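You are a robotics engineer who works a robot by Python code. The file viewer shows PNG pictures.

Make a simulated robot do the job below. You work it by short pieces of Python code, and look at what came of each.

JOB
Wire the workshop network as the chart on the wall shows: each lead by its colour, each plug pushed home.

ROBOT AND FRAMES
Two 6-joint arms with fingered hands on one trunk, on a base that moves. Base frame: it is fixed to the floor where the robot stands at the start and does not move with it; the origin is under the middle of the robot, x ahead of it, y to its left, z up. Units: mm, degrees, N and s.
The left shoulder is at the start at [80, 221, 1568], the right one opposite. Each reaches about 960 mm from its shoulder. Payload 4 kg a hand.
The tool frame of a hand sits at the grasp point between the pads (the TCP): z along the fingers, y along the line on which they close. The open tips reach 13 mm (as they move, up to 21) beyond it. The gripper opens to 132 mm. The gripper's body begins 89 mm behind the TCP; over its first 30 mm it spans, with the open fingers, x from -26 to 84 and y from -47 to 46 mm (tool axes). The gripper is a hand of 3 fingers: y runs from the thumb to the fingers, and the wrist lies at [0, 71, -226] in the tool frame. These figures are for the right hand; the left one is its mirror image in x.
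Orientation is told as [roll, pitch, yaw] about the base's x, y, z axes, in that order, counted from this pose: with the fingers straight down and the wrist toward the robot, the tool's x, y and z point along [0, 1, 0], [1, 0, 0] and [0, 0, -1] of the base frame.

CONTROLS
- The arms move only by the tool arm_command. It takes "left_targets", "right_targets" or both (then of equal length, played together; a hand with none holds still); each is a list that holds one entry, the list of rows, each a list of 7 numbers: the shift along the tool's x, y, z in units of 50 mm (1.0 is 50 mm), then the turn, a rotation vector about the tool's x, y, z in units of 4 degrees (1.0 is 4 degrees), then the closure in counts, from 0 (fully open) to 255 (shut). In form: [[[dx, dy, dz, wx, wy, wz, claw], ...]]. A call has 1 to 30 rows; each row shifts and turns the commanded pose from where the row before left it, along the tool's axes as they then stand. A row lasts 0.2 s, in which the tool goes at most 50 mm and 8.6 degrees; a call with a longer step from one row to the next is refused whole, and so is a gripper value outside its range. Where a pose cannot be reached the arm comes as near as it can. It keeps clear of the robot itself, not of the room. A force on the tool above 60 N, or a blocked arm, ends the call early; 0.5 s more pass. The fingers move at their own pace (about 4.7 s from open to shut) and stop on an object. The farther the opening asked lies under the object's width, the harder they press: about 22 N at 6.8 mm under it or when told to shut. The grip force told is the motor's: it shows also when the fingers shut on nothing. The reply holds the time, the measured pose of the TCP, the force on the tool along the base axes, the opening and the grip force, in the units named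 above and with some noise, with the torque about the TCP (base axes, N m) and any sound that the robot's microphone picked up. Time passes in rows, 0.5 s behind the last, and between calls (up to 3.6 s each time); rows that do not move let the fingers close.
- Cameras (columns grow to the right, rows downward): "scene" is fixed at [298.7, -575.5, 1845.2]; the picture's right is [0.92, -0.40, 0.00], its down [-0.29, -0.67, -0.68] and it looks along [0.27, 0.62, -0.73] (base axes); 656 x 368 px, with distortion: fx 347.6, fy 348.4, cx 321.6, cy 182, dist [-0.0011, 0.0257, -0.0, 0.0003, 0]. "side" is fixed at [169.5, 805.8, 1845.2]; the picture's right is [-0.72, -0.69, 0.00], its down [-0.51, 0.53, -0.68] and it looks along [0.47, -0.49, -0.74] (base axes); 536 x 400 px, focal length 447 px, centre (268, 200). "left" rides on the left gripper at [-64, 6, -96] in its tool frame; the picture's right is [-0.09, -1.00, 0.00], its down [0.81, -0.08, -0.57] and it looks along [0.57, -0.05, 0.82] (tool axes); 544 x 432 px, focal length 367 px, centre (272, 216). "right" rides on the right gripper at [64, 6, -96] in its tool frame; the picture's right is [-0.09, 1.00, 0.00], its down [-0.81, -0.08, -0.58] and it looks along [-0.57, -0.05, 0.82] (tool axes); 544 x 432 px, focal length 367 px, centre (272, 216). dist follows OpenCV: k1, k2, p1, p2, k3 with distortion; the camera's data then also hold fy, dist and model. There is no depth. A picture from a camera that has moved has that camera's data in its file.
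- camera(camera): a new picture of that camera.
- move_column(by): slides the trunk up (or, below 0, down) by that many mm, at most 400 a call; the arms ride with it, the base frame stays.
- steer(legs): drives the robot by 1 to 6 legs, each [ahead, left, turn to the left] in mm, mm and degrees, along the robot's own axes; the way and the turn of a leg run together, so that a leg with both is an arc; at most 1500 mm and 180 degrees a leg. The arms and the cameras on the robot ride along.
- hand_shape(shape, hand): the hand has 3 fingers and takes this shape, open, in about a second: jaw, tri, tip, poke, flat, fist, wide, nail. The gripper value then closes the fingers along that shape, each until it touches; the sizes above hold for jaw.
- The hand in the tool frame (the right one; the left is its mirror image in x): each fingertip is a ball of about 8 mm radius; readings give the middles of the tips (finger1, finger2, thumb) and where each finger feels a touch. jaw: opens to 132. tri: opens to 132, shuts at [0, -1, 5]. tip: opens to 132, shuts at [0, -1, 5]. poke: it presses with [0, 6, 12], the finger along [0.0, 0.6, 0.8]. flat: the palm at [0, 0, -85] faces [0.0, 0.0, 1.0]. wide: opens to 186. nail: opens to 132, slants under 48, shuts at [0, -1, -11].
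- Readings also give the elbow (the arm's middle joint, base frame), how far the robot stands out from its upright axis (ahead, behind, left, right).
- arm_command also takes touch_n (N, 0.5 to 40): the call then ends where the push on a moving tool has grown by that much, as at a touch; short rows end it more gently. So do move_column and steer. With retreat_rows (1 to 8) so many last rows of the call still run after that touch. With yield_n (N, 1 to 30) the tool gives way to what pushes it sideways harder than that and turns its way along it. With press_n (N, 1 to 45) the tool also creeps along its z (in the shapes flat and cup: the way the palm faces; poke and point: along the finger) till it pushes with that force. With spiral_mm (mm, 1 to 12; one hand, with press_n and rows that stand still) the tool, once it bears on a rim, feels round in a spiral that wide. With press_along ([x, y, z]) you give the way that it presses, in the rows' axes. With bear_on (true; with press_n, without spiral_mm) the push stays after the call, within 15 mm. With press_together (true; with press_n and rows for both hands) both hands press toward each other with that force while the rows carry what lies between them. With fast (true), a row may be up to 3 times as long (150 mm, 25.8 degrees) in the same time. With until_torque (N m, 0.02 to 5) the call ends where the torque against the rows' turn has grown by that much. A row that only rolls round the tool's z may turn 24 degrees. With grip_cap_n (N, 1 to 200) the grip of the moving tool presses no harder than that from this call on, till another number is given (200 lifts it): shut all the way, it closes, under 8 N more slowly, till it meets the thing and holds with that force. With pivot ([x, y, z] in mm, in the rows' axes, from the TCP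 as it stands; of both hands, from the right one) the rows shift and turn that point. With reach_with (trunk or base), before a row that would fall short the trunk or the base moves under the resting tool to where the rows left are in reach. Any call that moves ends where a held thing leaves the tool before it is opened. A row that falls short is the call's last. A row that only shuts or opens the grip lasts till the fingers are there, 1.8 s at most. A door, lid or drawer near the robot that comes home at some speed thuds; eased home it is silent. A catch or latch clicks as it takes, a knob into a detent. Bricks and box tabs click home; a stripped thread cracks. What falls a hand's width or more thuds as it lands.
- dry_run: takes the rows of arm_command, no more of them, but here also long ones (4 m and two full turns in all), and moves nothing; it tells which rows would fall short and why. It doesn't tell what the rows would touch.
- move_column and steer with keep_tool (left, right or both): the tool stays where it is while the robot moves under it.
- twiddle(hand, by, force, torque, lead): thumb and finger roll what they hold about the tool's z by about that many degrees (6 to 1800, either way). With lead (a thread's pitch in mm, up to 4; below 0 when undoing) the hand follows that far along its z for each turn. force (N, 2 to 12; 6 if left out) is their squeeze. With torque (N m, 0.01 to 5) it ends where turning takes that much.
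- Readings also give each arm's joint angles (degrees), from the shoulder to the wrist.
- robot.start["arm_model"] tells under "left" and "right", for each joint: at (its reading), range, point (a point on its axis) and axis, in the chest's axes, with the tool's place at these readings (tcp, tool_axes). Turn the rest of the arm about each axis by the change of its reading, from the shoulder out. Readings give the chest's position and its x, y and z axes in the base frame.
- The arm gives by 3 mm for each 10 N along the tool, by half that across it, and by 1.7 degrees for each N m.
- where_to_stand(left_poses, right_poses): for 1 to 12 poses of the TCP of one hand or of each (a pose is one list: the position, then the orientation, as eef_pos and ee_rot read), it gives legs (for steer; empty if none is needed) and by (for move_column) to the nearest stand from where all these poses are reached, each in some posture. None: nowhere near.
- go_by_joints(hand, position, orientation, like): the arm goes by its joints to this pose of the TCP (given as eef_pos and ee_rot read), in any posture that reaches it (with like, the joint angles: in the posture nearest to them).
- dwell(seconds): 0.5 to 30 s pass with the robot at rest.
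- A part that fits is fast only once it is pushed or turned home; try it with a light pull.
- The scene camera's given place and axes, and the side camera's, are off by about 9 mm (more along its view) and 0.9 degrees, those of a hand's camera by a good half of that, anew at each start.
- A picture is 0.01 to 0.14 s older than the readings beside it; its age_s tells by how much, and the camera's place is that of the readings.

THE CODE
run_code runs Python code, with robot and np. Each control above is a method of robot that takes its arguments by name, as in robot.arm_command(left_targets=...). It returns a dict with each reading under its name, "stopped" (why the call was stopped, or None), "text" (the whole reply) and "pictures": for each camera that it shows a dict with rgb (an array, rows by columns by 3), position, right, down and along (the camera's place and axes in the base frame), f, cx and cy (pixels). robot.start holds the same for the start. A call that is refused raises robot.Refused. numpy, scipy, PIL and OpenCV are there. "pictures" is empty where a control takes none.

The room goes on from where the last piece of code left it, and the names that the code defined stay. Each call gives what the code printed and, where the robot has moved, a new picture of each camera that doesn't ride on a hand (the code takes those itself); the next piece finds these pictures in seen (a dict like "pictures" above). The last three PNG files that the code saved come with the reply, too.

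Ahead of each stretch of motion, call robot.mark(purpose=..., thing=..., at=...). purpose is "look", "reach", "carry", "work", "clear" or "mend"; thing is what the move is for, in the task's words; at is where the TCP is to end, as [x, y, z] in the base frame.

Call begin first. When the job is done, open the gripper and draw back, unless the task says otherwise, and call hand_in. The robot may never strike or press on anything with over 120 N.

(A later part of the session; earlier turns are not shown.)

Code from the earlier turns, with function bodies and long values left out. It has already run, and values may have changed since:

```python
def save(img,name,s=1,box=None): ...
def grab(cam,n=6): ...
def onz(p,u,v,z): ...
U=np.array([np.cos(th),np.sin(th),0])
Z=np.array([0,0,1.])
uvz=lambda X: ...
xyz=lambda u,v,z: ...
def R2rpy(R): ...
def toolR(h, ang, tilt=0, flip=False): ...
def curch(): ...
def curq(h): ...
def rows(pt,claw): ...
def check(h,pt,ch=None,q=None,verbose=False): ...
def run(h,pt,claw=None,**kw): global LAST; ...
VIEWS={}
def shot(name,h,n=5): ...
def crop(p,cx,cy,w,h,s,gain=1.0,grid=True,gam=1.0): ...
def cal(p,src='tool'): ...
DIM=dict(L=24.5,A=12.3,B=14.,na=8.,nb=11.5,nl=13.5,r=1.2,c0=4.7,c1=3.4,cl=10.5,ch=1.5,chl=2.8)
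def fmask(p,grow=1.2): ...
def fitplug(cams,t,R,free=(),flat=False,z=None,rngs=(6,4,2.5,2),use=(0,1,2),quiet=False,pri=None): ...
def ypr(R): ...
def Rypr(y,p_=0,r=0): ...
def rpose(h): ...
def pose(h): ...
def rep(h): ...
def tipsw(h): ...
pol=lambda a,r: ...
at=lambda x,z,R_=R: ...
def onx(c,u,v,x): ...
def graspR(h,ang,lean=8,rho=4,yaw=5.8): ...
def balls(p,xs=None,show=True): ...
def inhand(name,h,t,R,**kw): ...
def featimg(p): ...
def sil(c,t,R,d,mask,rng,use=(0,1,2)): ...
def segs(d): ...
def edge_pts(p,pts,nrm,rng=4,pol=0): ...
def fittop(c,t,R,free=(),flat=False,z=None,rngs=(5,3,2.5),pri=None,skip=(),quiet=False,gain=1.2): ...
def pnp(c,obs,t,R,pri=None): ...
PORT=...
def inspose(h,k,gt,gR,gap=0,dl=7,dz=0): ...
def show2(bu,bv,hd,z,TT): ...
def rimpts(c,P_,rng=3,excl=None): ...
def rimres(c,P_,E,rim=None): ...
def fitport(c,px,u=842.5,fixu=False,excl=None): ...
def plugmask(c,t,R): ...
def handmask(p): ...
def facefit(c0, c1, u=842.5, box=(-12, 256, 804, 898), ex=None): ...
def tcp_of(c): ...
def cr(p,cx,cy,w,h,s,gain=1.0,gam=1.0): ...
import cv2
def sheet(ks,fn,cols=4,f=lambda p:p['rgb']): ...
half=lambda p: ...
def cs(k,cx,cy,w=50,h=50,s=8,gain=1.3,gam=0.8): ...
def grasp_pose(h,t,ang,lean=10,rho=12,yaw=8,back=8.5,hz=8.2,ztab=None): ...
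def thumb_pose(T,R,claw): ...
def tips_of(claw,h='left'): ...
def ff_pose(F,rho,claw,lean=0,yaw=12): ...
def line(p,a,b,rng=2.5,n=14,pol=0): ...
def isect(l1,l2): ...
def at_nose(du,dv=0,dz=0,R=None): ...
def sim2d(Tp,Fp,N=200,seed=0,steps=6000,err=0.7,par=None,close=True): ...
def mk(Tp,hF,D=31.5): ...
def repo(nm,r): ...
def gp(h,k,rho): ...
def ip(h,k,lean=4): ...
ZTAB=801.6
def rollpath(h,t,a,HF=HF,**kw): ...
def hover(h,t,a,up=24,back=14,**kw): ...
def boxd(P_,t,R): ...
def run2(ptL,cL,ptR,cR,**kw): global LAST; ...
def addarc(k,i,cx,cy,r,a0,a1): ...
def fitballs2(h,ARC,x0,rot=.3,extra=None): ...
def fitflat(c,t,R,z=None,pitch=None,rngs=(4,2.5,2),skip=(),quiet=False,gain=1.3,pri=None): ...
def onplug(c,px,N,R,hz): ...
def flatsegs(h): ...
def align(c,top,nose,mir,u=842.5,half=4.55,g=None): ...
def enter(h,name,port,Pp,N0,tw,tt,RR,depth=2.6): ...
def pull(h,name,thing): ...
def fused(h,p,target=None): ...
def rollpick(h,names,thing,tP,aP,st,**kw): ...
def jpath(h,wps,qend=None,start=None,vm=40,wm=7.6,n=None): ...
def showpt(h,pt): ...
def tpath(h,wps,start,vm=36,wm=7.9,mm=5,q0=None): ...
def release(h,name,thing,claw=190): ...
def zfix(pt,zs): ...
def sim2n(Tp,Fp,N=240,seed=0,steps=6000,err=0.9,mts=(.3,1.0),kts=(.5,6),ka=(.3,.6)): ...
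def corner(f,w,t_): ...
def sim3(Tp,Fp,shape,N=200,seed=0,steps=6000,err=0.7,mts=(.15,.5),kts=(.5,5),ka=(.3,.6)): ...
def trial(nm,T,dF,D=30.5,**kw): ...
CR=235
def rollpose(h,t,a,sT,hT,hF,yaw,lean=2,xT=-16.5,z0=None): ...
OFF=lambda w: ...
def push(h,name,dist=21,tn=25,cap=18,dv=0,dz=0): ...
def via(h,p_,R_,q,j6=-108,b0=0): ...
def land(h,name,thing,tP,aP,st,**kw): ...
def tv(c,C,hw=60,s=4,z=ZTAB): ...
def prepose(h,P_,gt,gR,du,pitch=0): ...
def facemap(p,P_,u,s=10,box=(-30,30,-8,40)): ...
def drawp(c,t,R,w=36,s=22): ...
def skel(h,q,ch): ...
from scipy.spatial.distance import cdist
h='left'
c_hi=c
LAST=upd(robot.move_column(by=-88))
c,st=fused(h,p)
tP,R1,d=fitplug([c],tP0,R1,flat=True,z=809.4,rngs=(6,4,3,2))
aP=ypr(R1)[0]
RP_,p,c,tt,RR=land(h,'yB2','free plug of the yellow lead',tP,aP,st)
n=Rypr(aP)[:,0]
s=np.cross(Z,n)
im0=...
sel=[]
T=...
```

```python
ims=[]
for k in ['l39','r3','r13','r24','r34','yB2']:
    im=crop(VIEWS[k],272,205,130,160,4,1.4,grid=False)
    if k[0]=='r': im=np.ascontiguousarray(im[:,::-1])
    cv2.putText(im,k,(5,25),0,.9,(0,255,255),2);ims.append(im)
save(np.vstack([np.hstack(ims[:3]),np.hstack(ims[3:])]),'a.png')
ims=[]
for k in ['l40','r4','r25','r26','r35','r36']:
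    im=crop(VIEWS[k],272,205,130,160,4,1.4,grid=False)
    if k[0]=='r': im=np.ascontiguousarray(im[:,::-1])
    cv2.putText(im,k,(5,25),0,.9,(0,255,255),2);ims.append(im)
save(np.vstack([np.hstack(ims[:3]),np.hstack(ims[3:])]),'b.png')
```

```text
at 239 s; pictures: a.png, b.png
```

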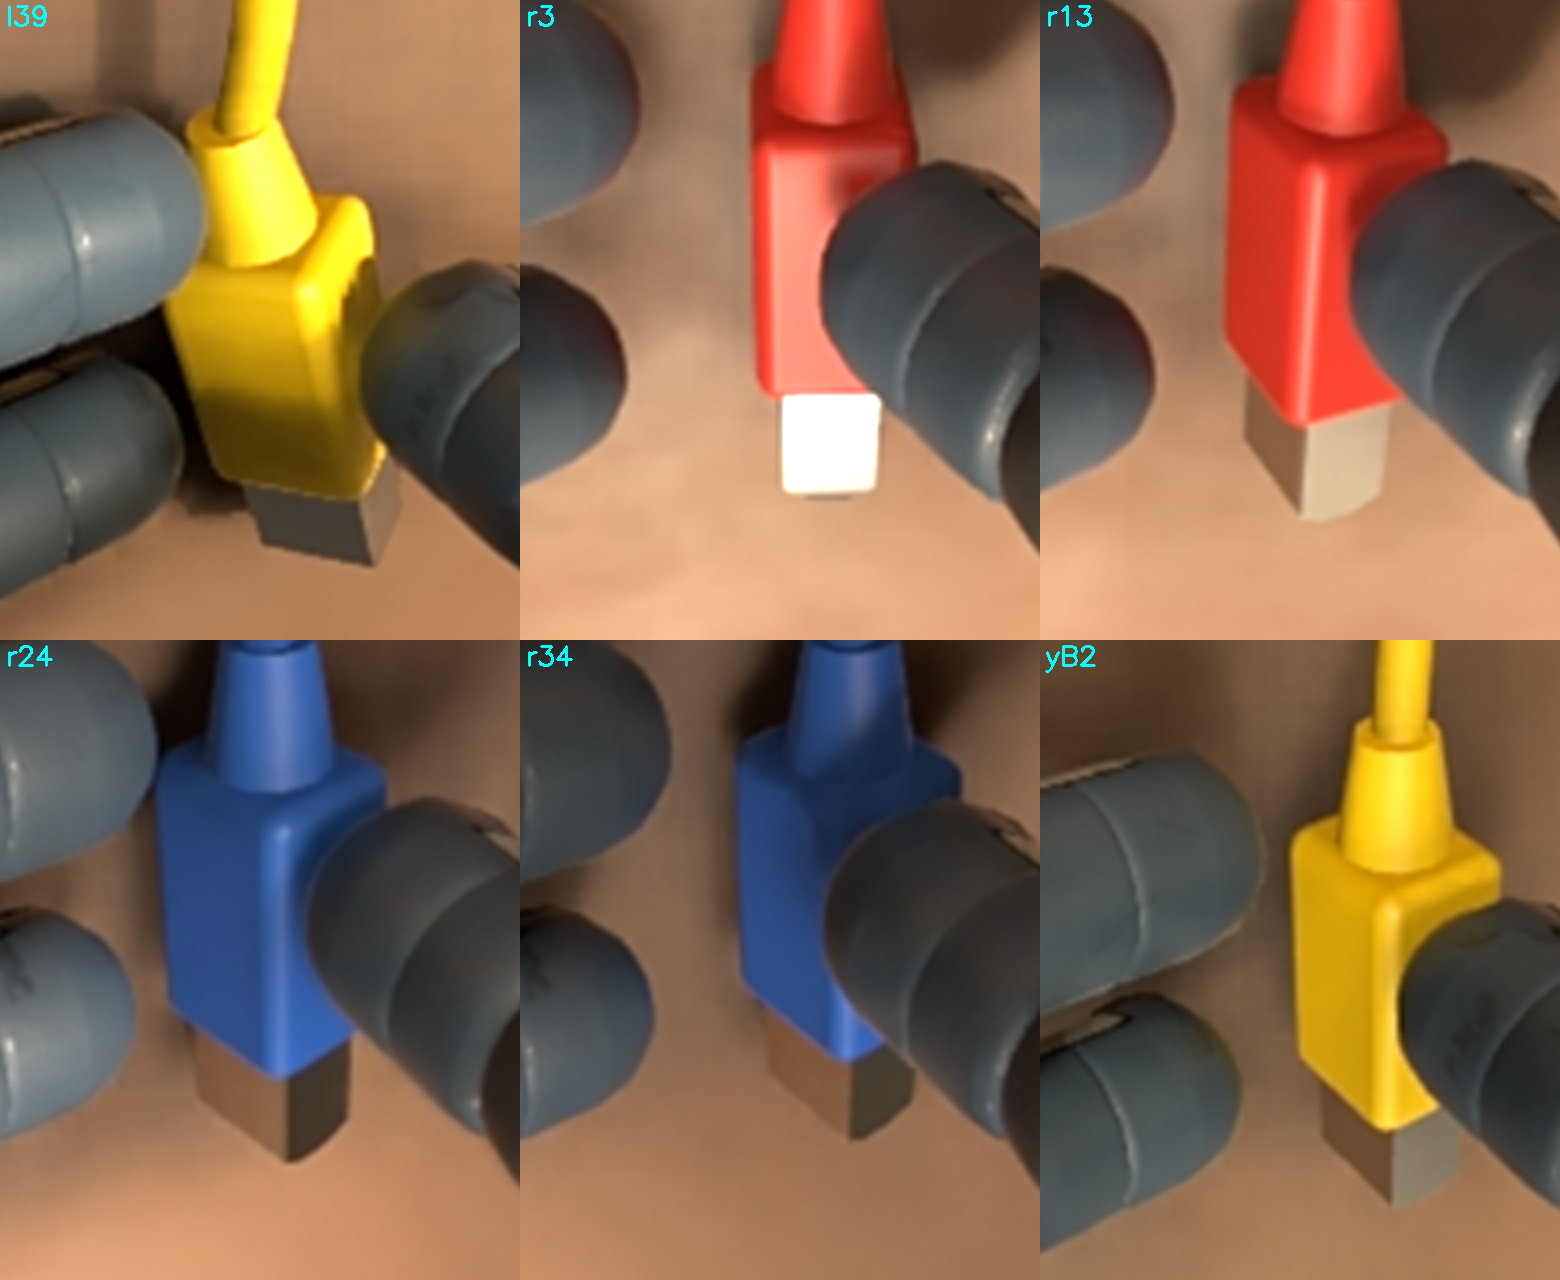

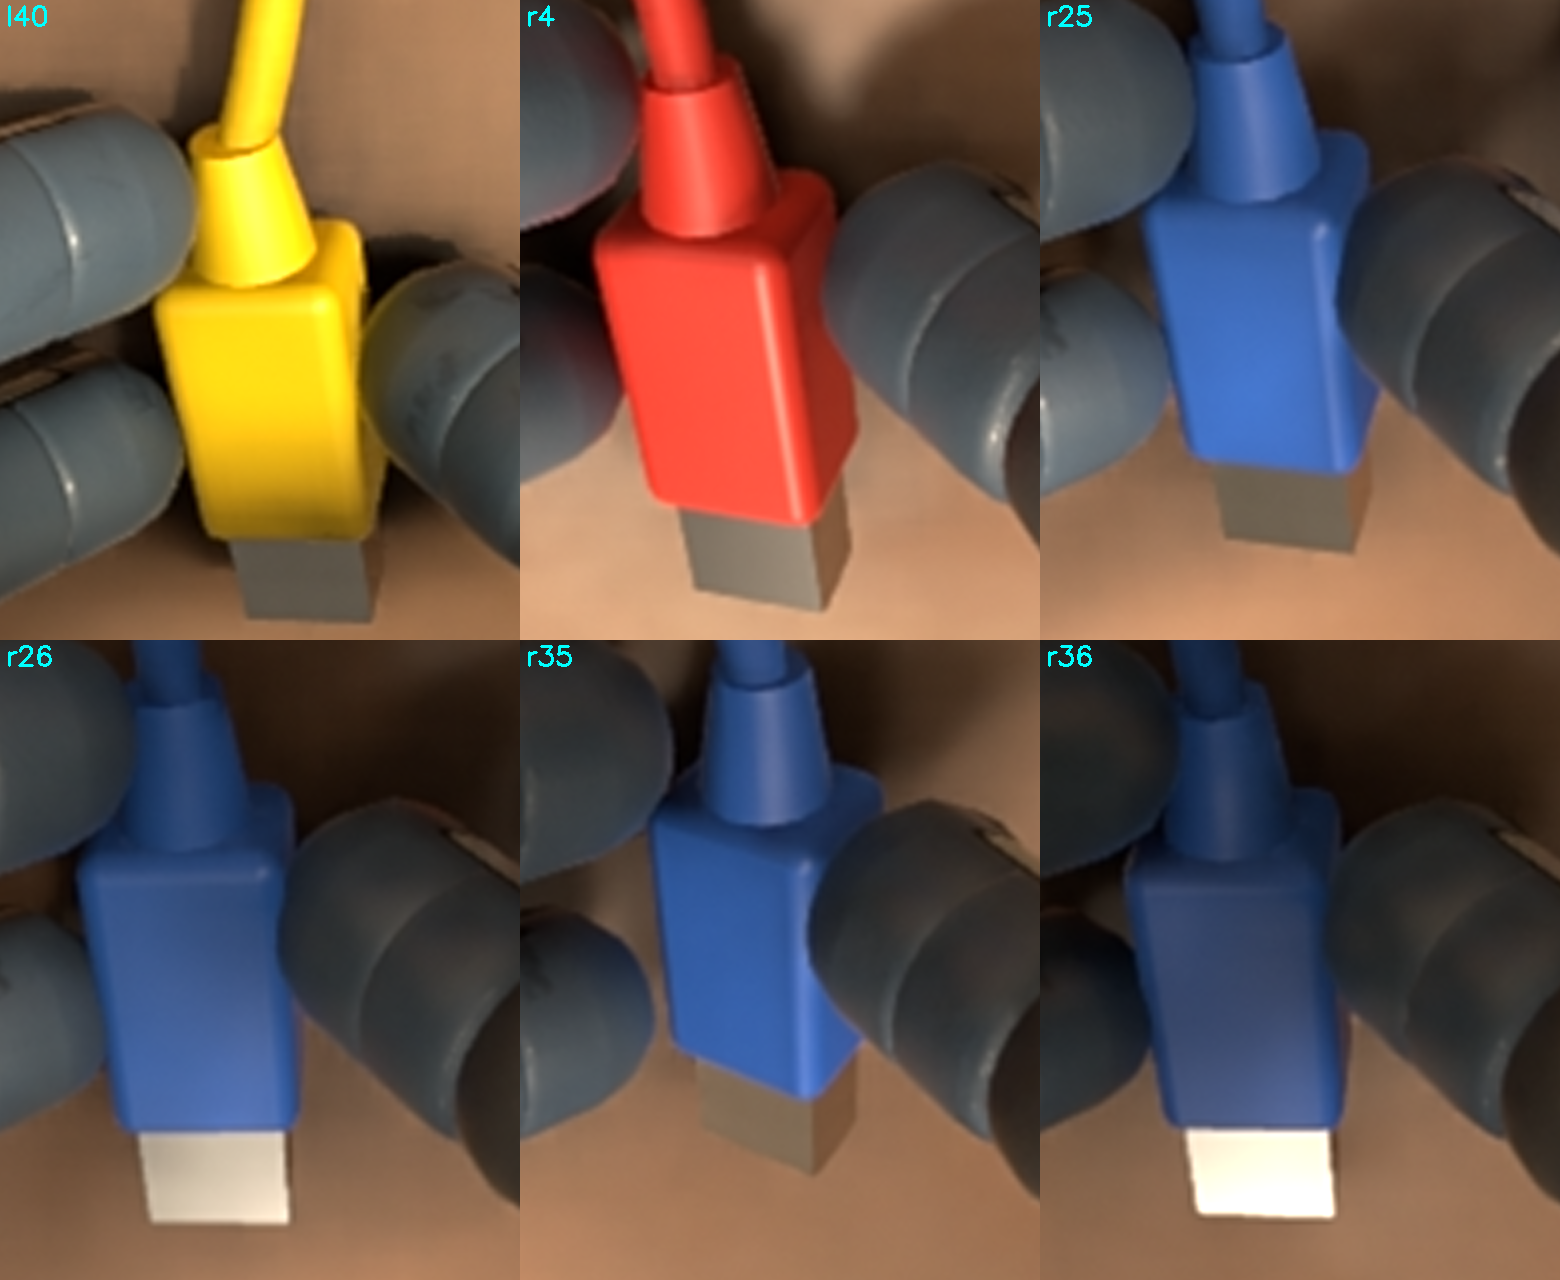

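```python
t2,R2,_=fitplug([c],tP+4*s+1.5*Z,Rypr(aP,0,65),rngs=(6,4,3,2));t2,R2,_=fitplug([c],t2,R2,rngs=(3,2,2))
T=tt+RR@p['tips'][2];print('thumb in plug',R2.T@(T-t2),'touch',R2.T@(tt+RR@np.array([3.1,-15.3,14.3])-t2))
im0=fitplug.im
o=c['position'];t3=o+(t2-o)*(810.4-o[2])/(t2[2]-o[2])
t3,R3,_=fitplug([c],t3,R2,z=810.4,rngs=(4,3,2));print('thumb in plug',R3.T@(T-t3))
ims=[im0,fitplug.im]
for k,col,roll in (('l39','yellow',50),('r24','blue',115),('r34','blue',115),('r13','red',115)):
    v=VIEWS[k];cc=cal(v);t_,R_=v['tool'];COL=col;hh=v['hand'];sg=1 if hh=='left' else -1
    f_=sg*R_[:,0];a_=np.degrees(np.arctan2(f_[1],f_[0]))+sg*(6 if hh=='right' else 12);T_=t_+R_@v['tips'][2];n_=Rypr(a_)[:,0];s_=sg*np.cross(Z,n_)
    best=None
    for dx in (14,17):
      for ds in (2,5,8):
        t0=T_+dx*n_-ds*s_;t0[2]=810.6
        try: t4,R4,_=fitplug([cc],t0,Rypr(a_,0,roll),rngs=(6,4,3,2),quiet=True)
        except Exception as e: continue
        nn=sum(len(e[1]) for e in sil(cc,t4,R4,DIM,fmask(cc),1.5)[0])
        if best is None or nn>best[0]: best=(nn,t4,R4,fitplug.im)
    nn,t4,R4,im=best;print(k,nn,uvz(t4),ypr(R4),'thumb in plug',R4.T@(T_-t4));ims.append(im)
COL='yellow'
save(np.vstack([np.hstack(ims[:3]),np.hstack(ims[3:])]),'a.png',.75)
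```

```text
plug uvz [ 650.131 -421.489  807.455] ypr [-86.191   0.983  73.003] {} med res 0.13 px n 168 sd [0.08  0.224 0.258 0.436 0.39  0.121]
plug uvz [ 650.476 -422.921  806.262] ypr [-86.537  -1.326  64.957] {} med res 0.23 px n 174 sd [0.156 0.28  0.37  0.289 0.98  0.125]
thumb in plug [-20.012  17.182   4.991] touch [-15.895   9.615  -1.562]
plug uvz [ 650.007 -419.636  810.376] ypr [-86.064  -0.519  65.689] {} med res 0.42 px n 199 sd [0.046 0.099 0.023 0.492 0.437 0.161]
thumb in plug [-17.152  13.745   1.767]
l39 173 [768.526 237.719 809.859] [29.975  0.176 47.934] thumb in plug [-13.647  17.207   1.833]
r24 205 [619.07  227.462 810.441] [-102.888   -0.599  114.369] thumb in plug [-17.622  14.742  -0.928]
r34 186 [580.987 251.979 810.888] [-109.257    0.37   109.409] thumb in plug [-19.68   14.671  -3.558]
r13 219 [621.102 110.355 808.869] [121.645  -1.926 114.458] thumb in plug [-18.102  16.193   0.982]
at 239 s; pictures: a.png
```

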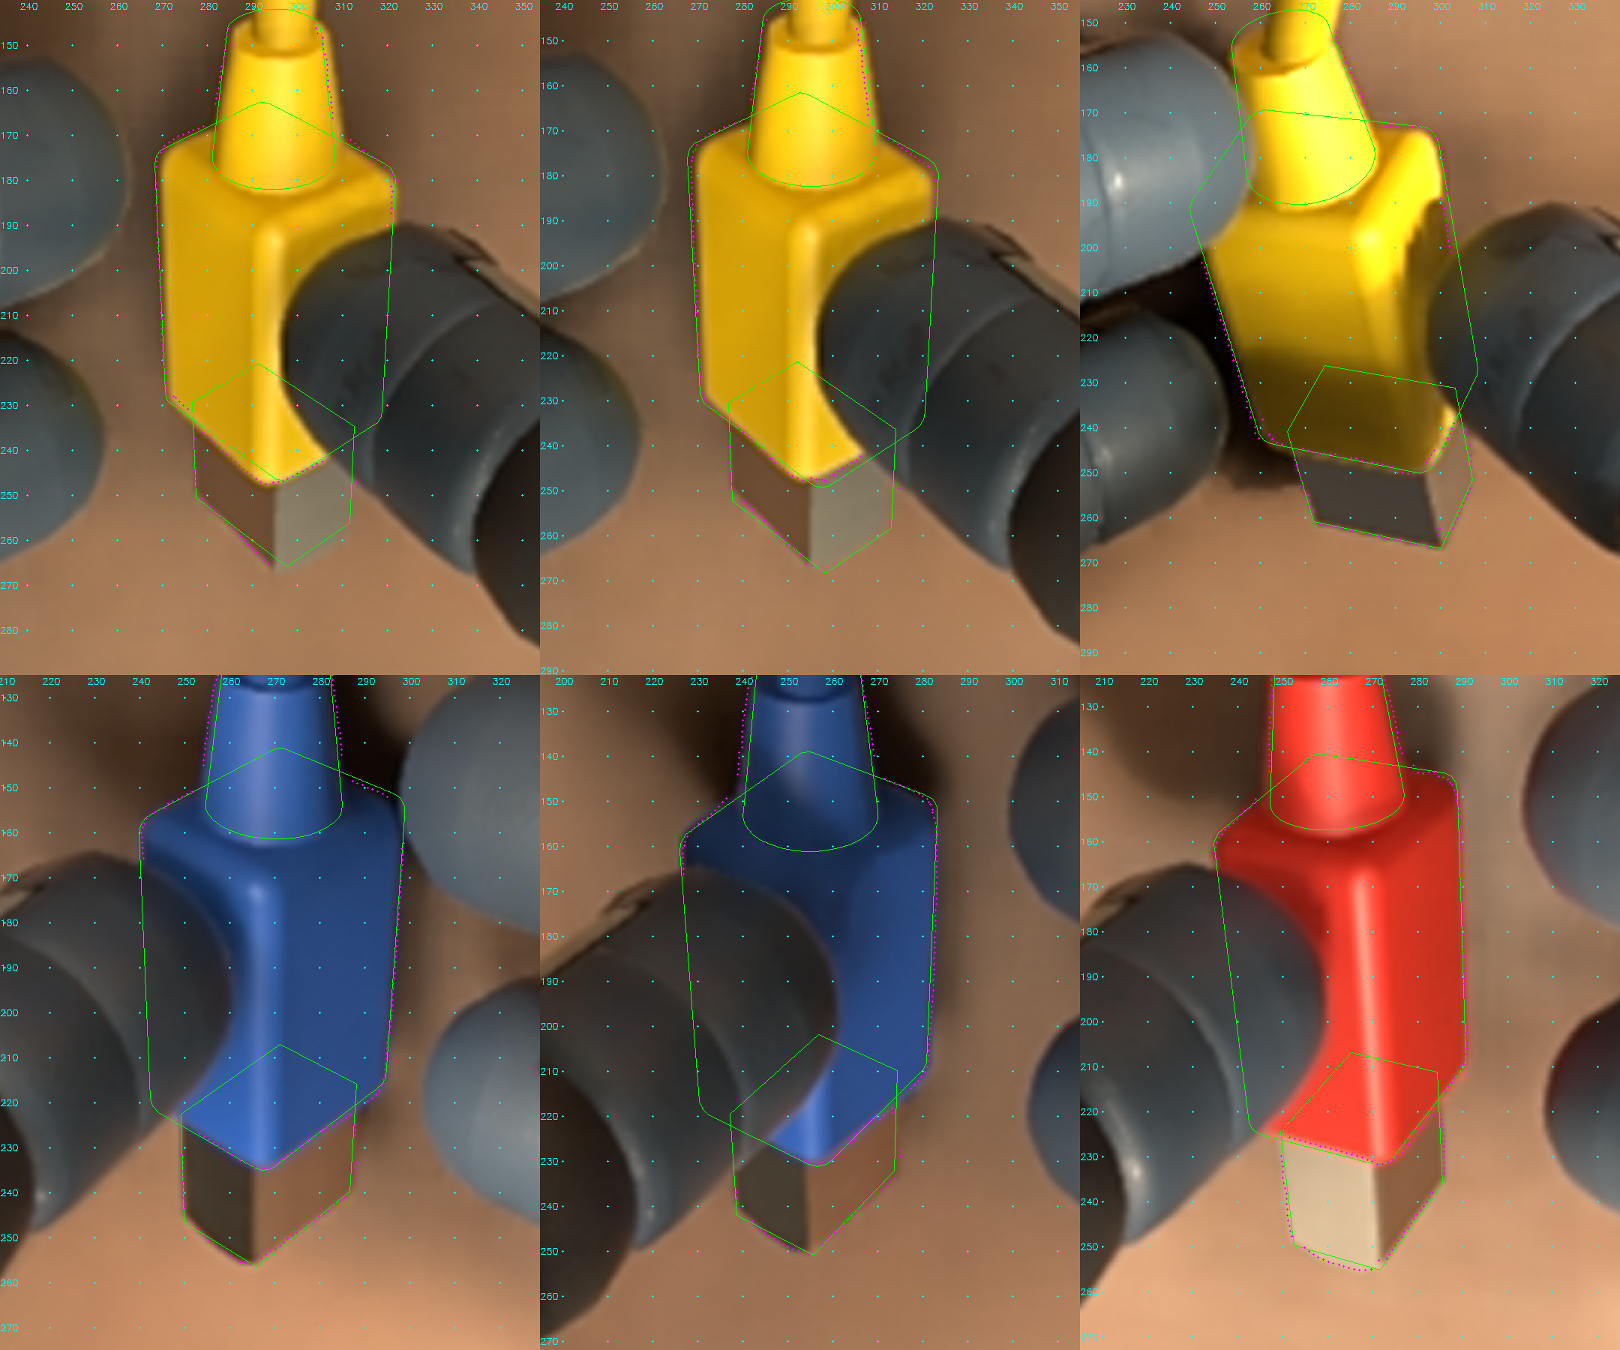

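```python
W=[(2.4,20.4,9.4,6.4),(5.5,19.2,9.3,7.1),(8.5,17.2,8.3,8),(10.7,14.7,6.4,9),(12.3,11.8,4.0,9.8),(13.0,9.6,1.9,10),(13.2,8.4,.8,10)]
pt=[RP_[0]]+[rollpose(h,tP,aP,s_,hT,hT-d_,y_) for s_,hT,d_,y_ in W]
check(h,pt)
robot.mark(purpose='work',thing='free plug of the yellow lead: roll it flat',at=pt[-1][0].tolist())
run(h,pt,CR)
p=shot('yB3',h,8);c,(tt,RR)=fused(h,p);print('target',uvz(pt[-1][0]),'at',uvz(tt),[uvz(tt+RR@x)-[0,0,ZTAB] for x in p['tips']])
save(crop(p,272,215,130,160,6,1.4),'a.png')
```

```text
left rows 7 maxstep 3 min margin 32.4 err 0.0 end [ -64.   54.   34.  -27.  -59. -130.] max dq [1. 4. 6. 5. 1. 3.]
t 241.1 stopped None | uvz [ 658.259 -403.106  814.08 ] read [ 657.738 -402.812  815.1  ] rpy [  2.156  -1.073 172.491] F(uvz) [ 0.581 -0.89   4.2  ] w 10.7 g 0.0 tips [[-11.6, 14.5, 4.7], [12.5, 14.0, 6.1], [0.0, -14.3, 4.9]] q [ -64.2   52.7   36.7  -26.9  -59.8 -130.5]
    left_touch [[-13.5, 9.6, 12.2], [9.1, 6.2, 4.5], [-3.1, -11.6, 10.8]]
target [ 657.05  -401.884  814.317] at [ 657.999 -402.959  814.59 ] [array([ 649.085, -386.717,    8.129]), array([ 640.024, -409.093,    7.627]), array([ 670.982, -408.727,    7.826])]
at 241 s; pictures: scene, side, a.png
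```

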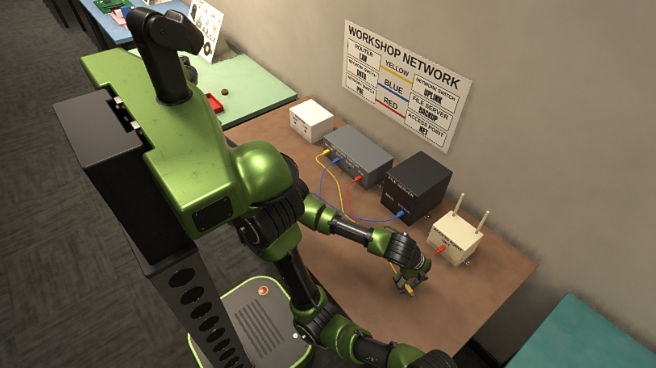

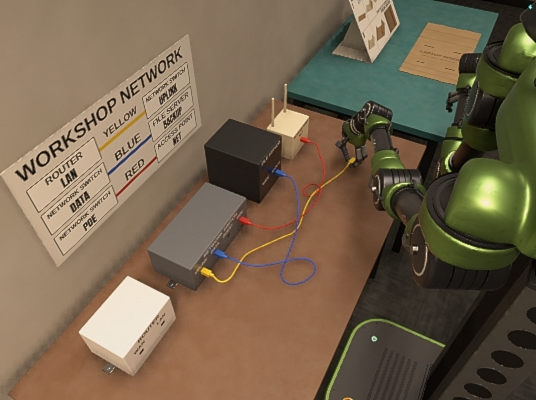

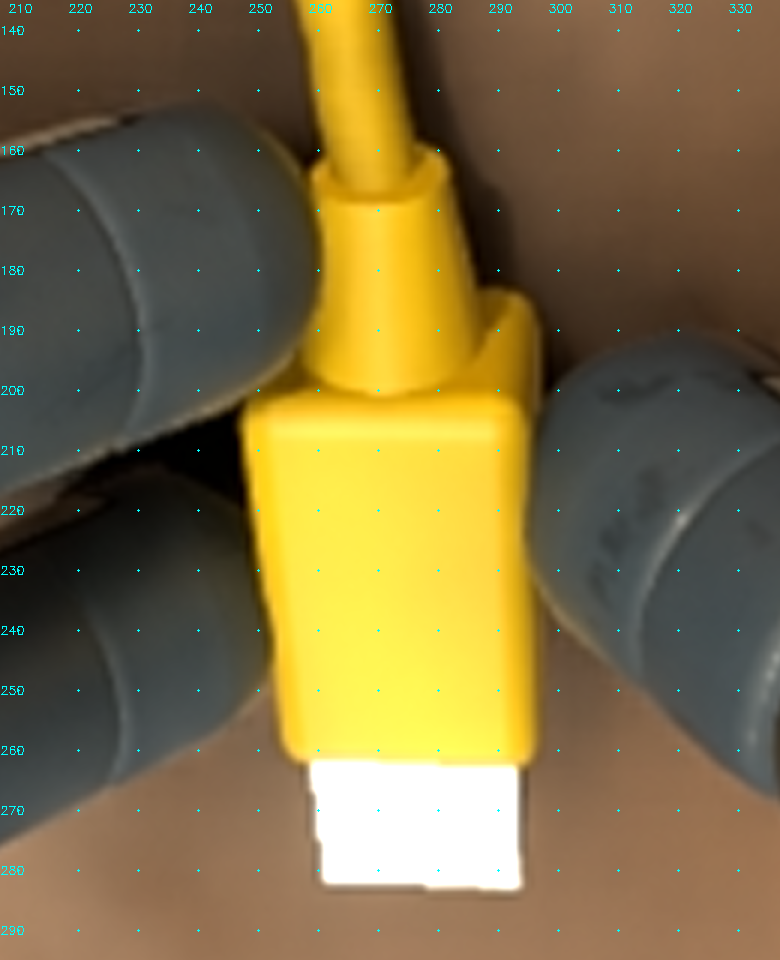

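```python
robot.mark(purpose='reach',thing='free plug of the yellow lead',at=(tt+2*Z).tolist())
run(h,[(tt,RR),(tt+1.2*Z,RR),(tt+2.2*Z,RR)],255,grip_cap_n=16)
p=shot('yB4',h,8);c,(tt,RR)=fused(h,p)
t1=onz(c,275,262,814.0)-6.25*Z
t2,R2=fitflat(c,t1,Rypr(aP-3),z=807.8,pitch=0)
gt,gR=RR.T@(t2-tt),RR.T@R2;print(gt,gR);save(fitflat.im,'a.png')
save(np.hstack([crop(VIEWS['l41'],272,215,130,160,6,1.2),crop(p,272,215,130,160,6,1.0)]),'b.png')
```

```text
t 241.9 stopped None | uvz [ 658.131 -404.329  816.932] read [ 657.085 -401.071  815.5  ] rpy [  2.284  -1.058 172.497] F(uvz) [0.123 0.069 0.1  ] w 10.7 g 16.3 tips [[-12.2, 12.1, 4.6], [11.0, 12.6, 5.3], [-0.6, -12.2, 3.5]] q [ -64.2   52.3   37.5  -26.7  -60.1 -130.8]
    left_touch [[-10.4, 7.0, 4.9], [11.4, 8.3, 3.4], [0.4, -5.1, 3.9]]
plug uvz [ 650.911 -423.208  808.121] ypr [-90.752  -3.09    4.639] res 0.30 sd [0.07  0.243 0.229 0.314 0.907 0.171]
[21.15  -2.074  8.908] [[ 0.993 -0.117 -0.004]
 [-0.116 -0.988  0.105]
 [-0.016 -0.104 -0.994]]
at 242 s; pictures: scene, side, a.png, b.png
```

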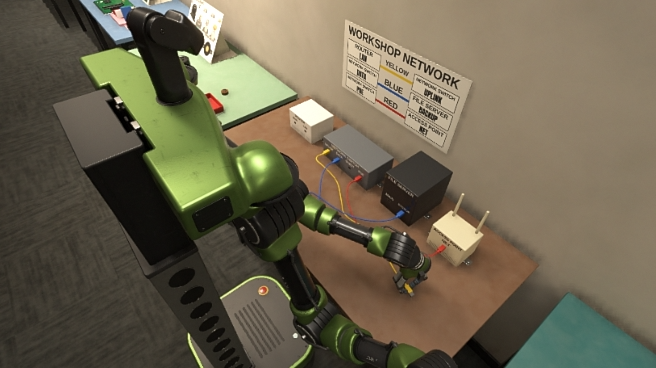

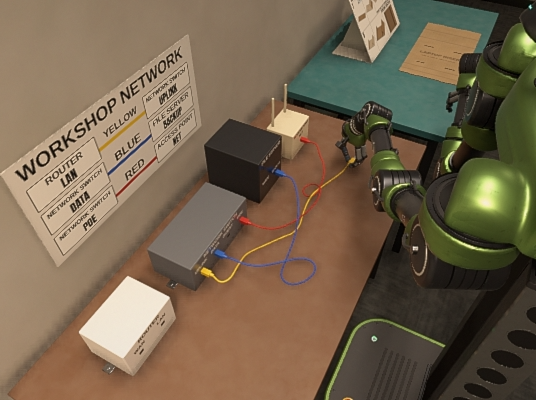

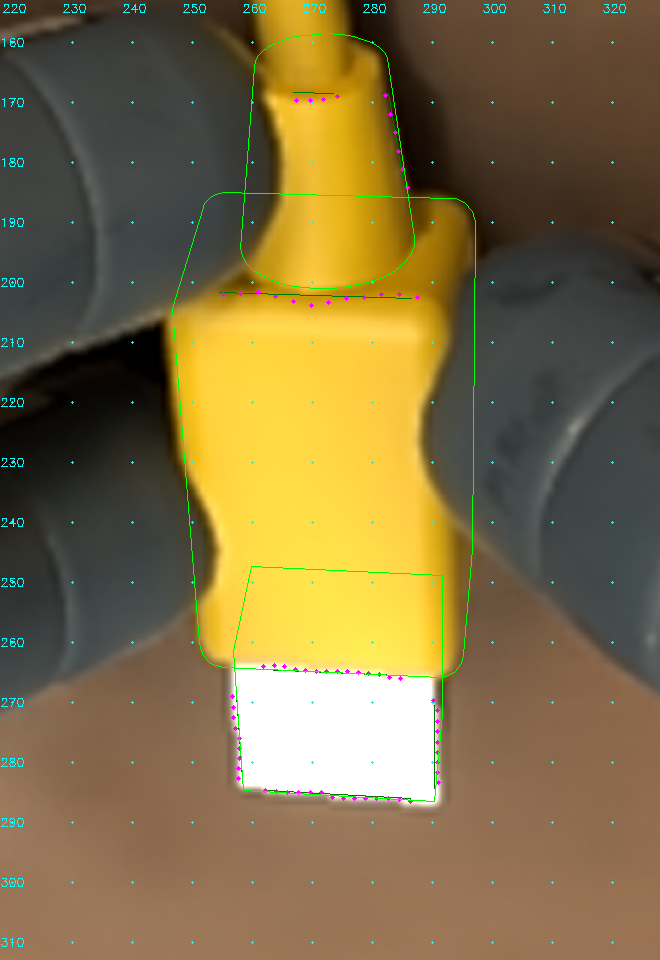

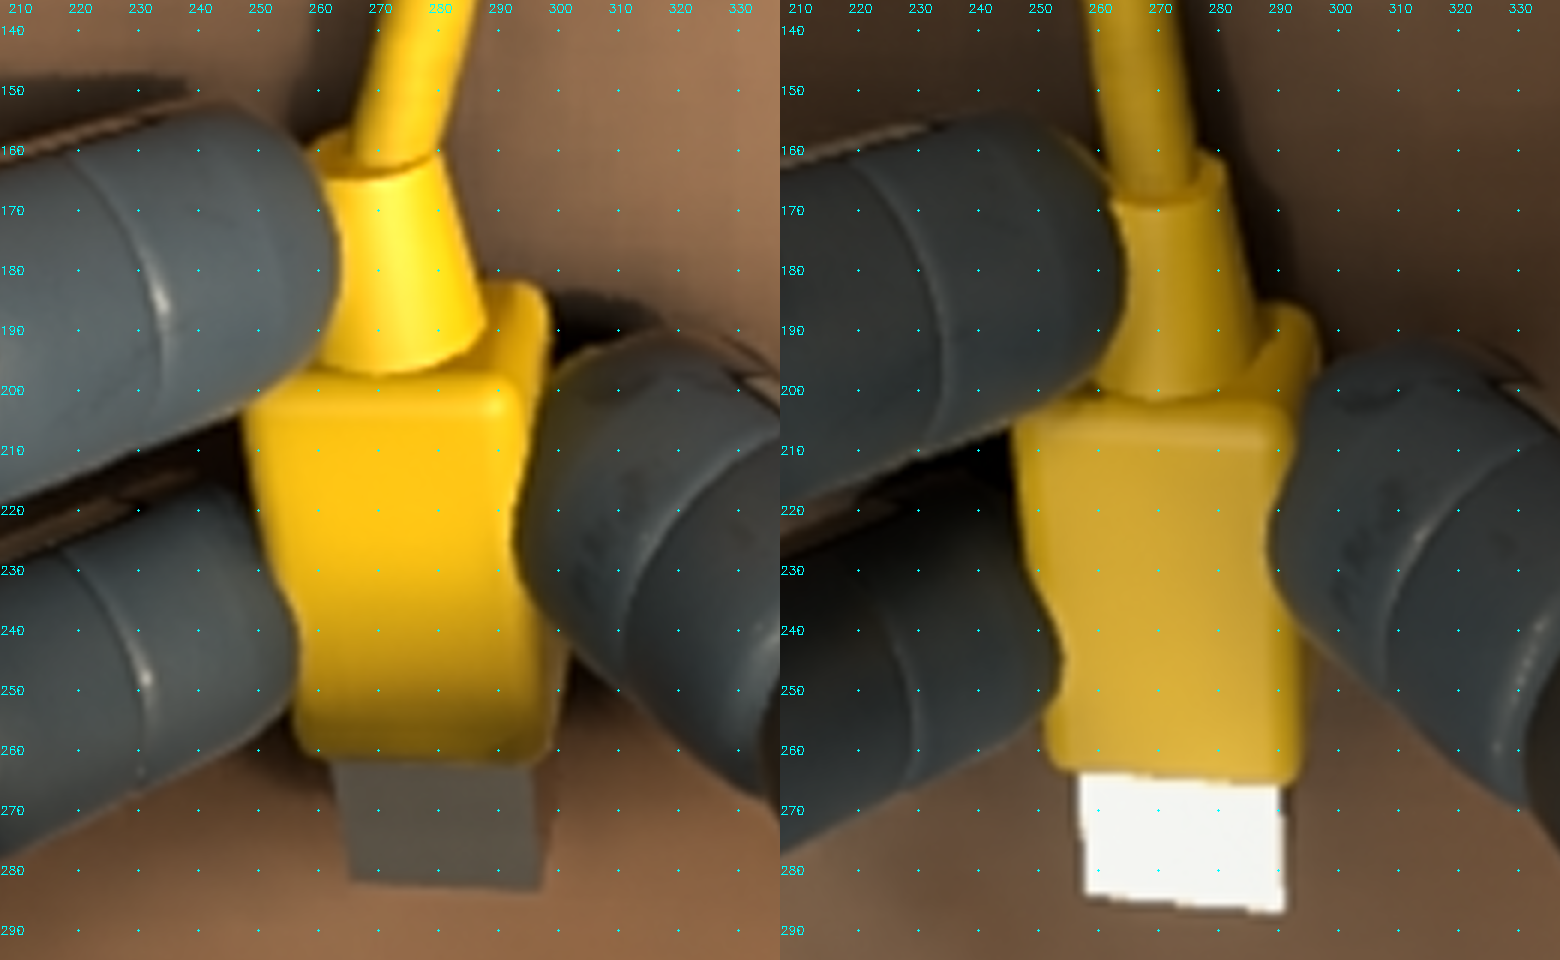

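```python
pp,Rp_=prepose(h,PORT['LAN'],gt,gR,-7);print(uvz(pp),R2rpy(Rp_))
q0=curq(h)
qa=via(h,xyz(715,-330,880),toolR(h,-72,2),q0)
qb=via(h,xyz(742,-130,888),toolR(h,-32,2),qa)
qc=via(h,xyz(748,120,888),toolR(h,2,2),qb)
pt=jpath(h,[(tt+20*Z+3*U,RR),qa,qb,qc],start=(tt,RR),vm=28,wm=6)
Q=check(h,pt);showpt(h,pt);ch=curch()
print([round(cdist(skel('left',a,ch),skel('right',curq('right'),ch)).min()) for a in Q])
print([np.round(uvz(skel('left',a,ch)[10])).tolist() for a in Q[::3]])
print(robot.dry_run(left_targets=[rows(pt,255)])['text'][:200])
```

```text
[803.002 393.36  858.566] [ -0.243  -6.026 -81.02 ]
tilt 0 [ -59.   48.   55.  -34.  -82. -120.]
tilt 3 [ -47.   30.   89.  -43. -108. -107.]
tilt 21 [ -25.    6.  122.  -46. -108.  -93.]
left rows 24 maxstep 27 min margin 7.1 err 0.0 end [ -25.    6.  122.  -46. -108.  -93.] max dq [3. 3. 5. 2. 5. 3.]
[ 658. -403.  816.] [  2.  -1. 172.] low 1.0
[ 659. -403.  826.] [  2.  -1. 172.] low 11.0
[ 664. -400.  844.] [  2.  -1. 174.] low 29.0
[ 676. -386.  860.] [  2.  -1. 179.] low 44.0
[ 689. -369.  867.] [   2.   -1. -175.] low 52.0
[ 701. -352.  872.] [   2.   -1. -169.] low 57.0
[ 713. -334.  878.] [   2.   -0. -163.] low 64.0
[ 723. -312.  886.] [   2.    0. -157.] low 71.0
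[ 730. -287.  890.] [   2.    0. -151.] low 75.0
[ 733. -260.  892.] [   2.    0. -146.] low 77.0
[ 735. -232.  892.] [   1.    0. -140.] low 77.0
[ 735. -205.  891.] [   2.    0. -135.] low 76.0
[ 735. -178.  890.] [   2.    0. -130.] low 75.0
[ 737. -151.  889.] [   3.    0. -125.] low 74.0
[ 744. -124.  888.] [   6.    1. -121.] low 73.0
[751. -98. 888.] [   8.    1. -117.] low 73.0
[757. -71. 888.] [  11.    1. -113.] low 73.0
[760. -44. 889.] [  13.    1. -110.] low 73.0
[763. -17. 889.] [  15.    1. -106.] low 74.0
[763.  10. 889.] [  17.    1. -102.] low 74.0
[762.  38. 889.] [ 19.   1. -99.] low 74.0
[759.  65. 889.] [ 20.   1. -95.] low 74.0
[755.  92. 889.] [ 22.   0. -92.] low 74.0
[750. 111. 888.] [ 23.   0. -89.] low 74.0
[748. 120. 888.] [ 23.   0. -88.] low 74.0
[217, 218, 220, 227, 236, 245, 255, 266, 277, 288, 299, 310, 322, 335, 350, 364, 378, 391, 404, 417, 430, 437, 439, 440, 440]
[[450.0, -62.0, 1088.0], [456.0, -54.0, 1081.0], [466.0, -35.0, 1064.0], [471.0, -3.0, 1034.0], [466.0, 38.0, 999.0], [453.0, 88.0, 965.0], [433.0, 134.0, 941.0], [405.0, 173.0, 923.0], [380.0, 196.0, 915.0]]
every row is in reach
left fingertips at the last pose, as now bent (base frame): [[678.0, 307.0, 880.0], [700.0, 306.0, 889.0], [687.0, 331.0, 886.0]]
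at 242 s; pictures: scene, side
```

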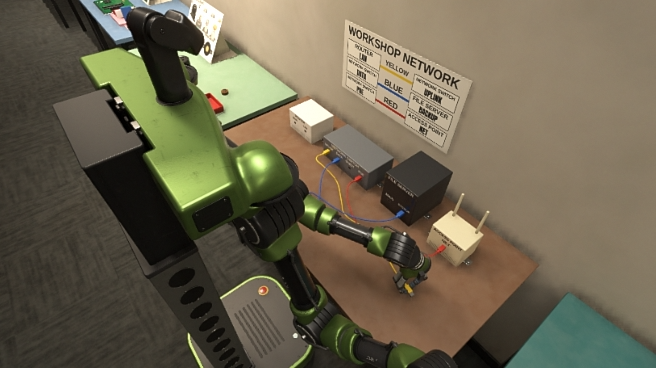

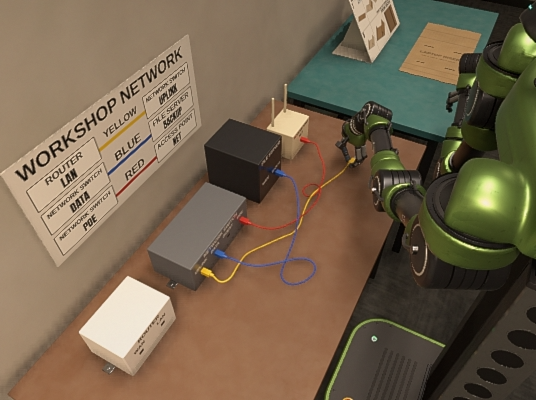

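```python
qa=via(h,xyz(712,-325,876),toolR(h,-72,2),q0,j6=-110)
qb=via(h,xyz(745,-130,884),toolR(h,-36,2),qa,j6=-110)
qc=via(h,xyz(755,125,881),toolR(h,-2,2),qb,j6=-110)
pt=jpath(h,[(tt+20*Z+3*U,RR),qa,qb,qc],start=(tt,RR),vm=26,wm=6)
Q=check(h,pt);P_=np.array([uvz(x[0]) for x in pt]);print(P_[:,0].max(),P_[8:,2].min())
assert P_[:,0].max()<770 and P_[8:,2].min()>874
robot.mark(purpose='carry',thing='free plug of the yellow lead, to the router LAN port',at=pp.tolist())
run(h,pt,255)
p=shot('yB5',h,8);c,(tt,RR)=fused(h,p)
save(p['rgb'],'a.png',2)
S11=grab('scene',12);D11=grab('side',12)
save(crop(S11,370,205,170,140,7,1.2,grid=False),'b.png');save(crop(D11,270,225,190,190,6,1.2,grid=False),'c.png')
```

```text
tilt 0 [ -59.   47.   57.  -34.  -82. -120.]
tilt 0 [ -46.   31.   87.  -42. -107. -111.]
tilt 13 [ -23.   10.  117.  -45. -109. -102.]
left rows 25 maxstep 26 min margin 5.5 err 0.0 end [ -23.   10.  117.  -45. -109. -102.] max dq [3. 2. 5. 2. 5. 3.]
766.345247045665 881.0121711291072
t 247.4 stopped None | uvz [754.899 126.008 881.536] read [755.343 127.355 882.5  ] rpy [ 14.737   1.599 -91.89 ] F(uvz) [-0.301 -0.331  0.4  ] w 10.7 g 16.6 tips [[-12.2, 12.1, 4.6], [11.0, 12.6, 5.3], [-0.6, -12.2, 3.5]] q [ -23.6   10.2  117.6  -46.3 -109.9 -102.4]
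    left_touch [[-11.5, 6.9, 6.1], [11.5, 8.1, 3.5], [1.0, -6.2, 3.9]]
at 247 s; pictures: scene, side, a.png, b.png, c.png
```

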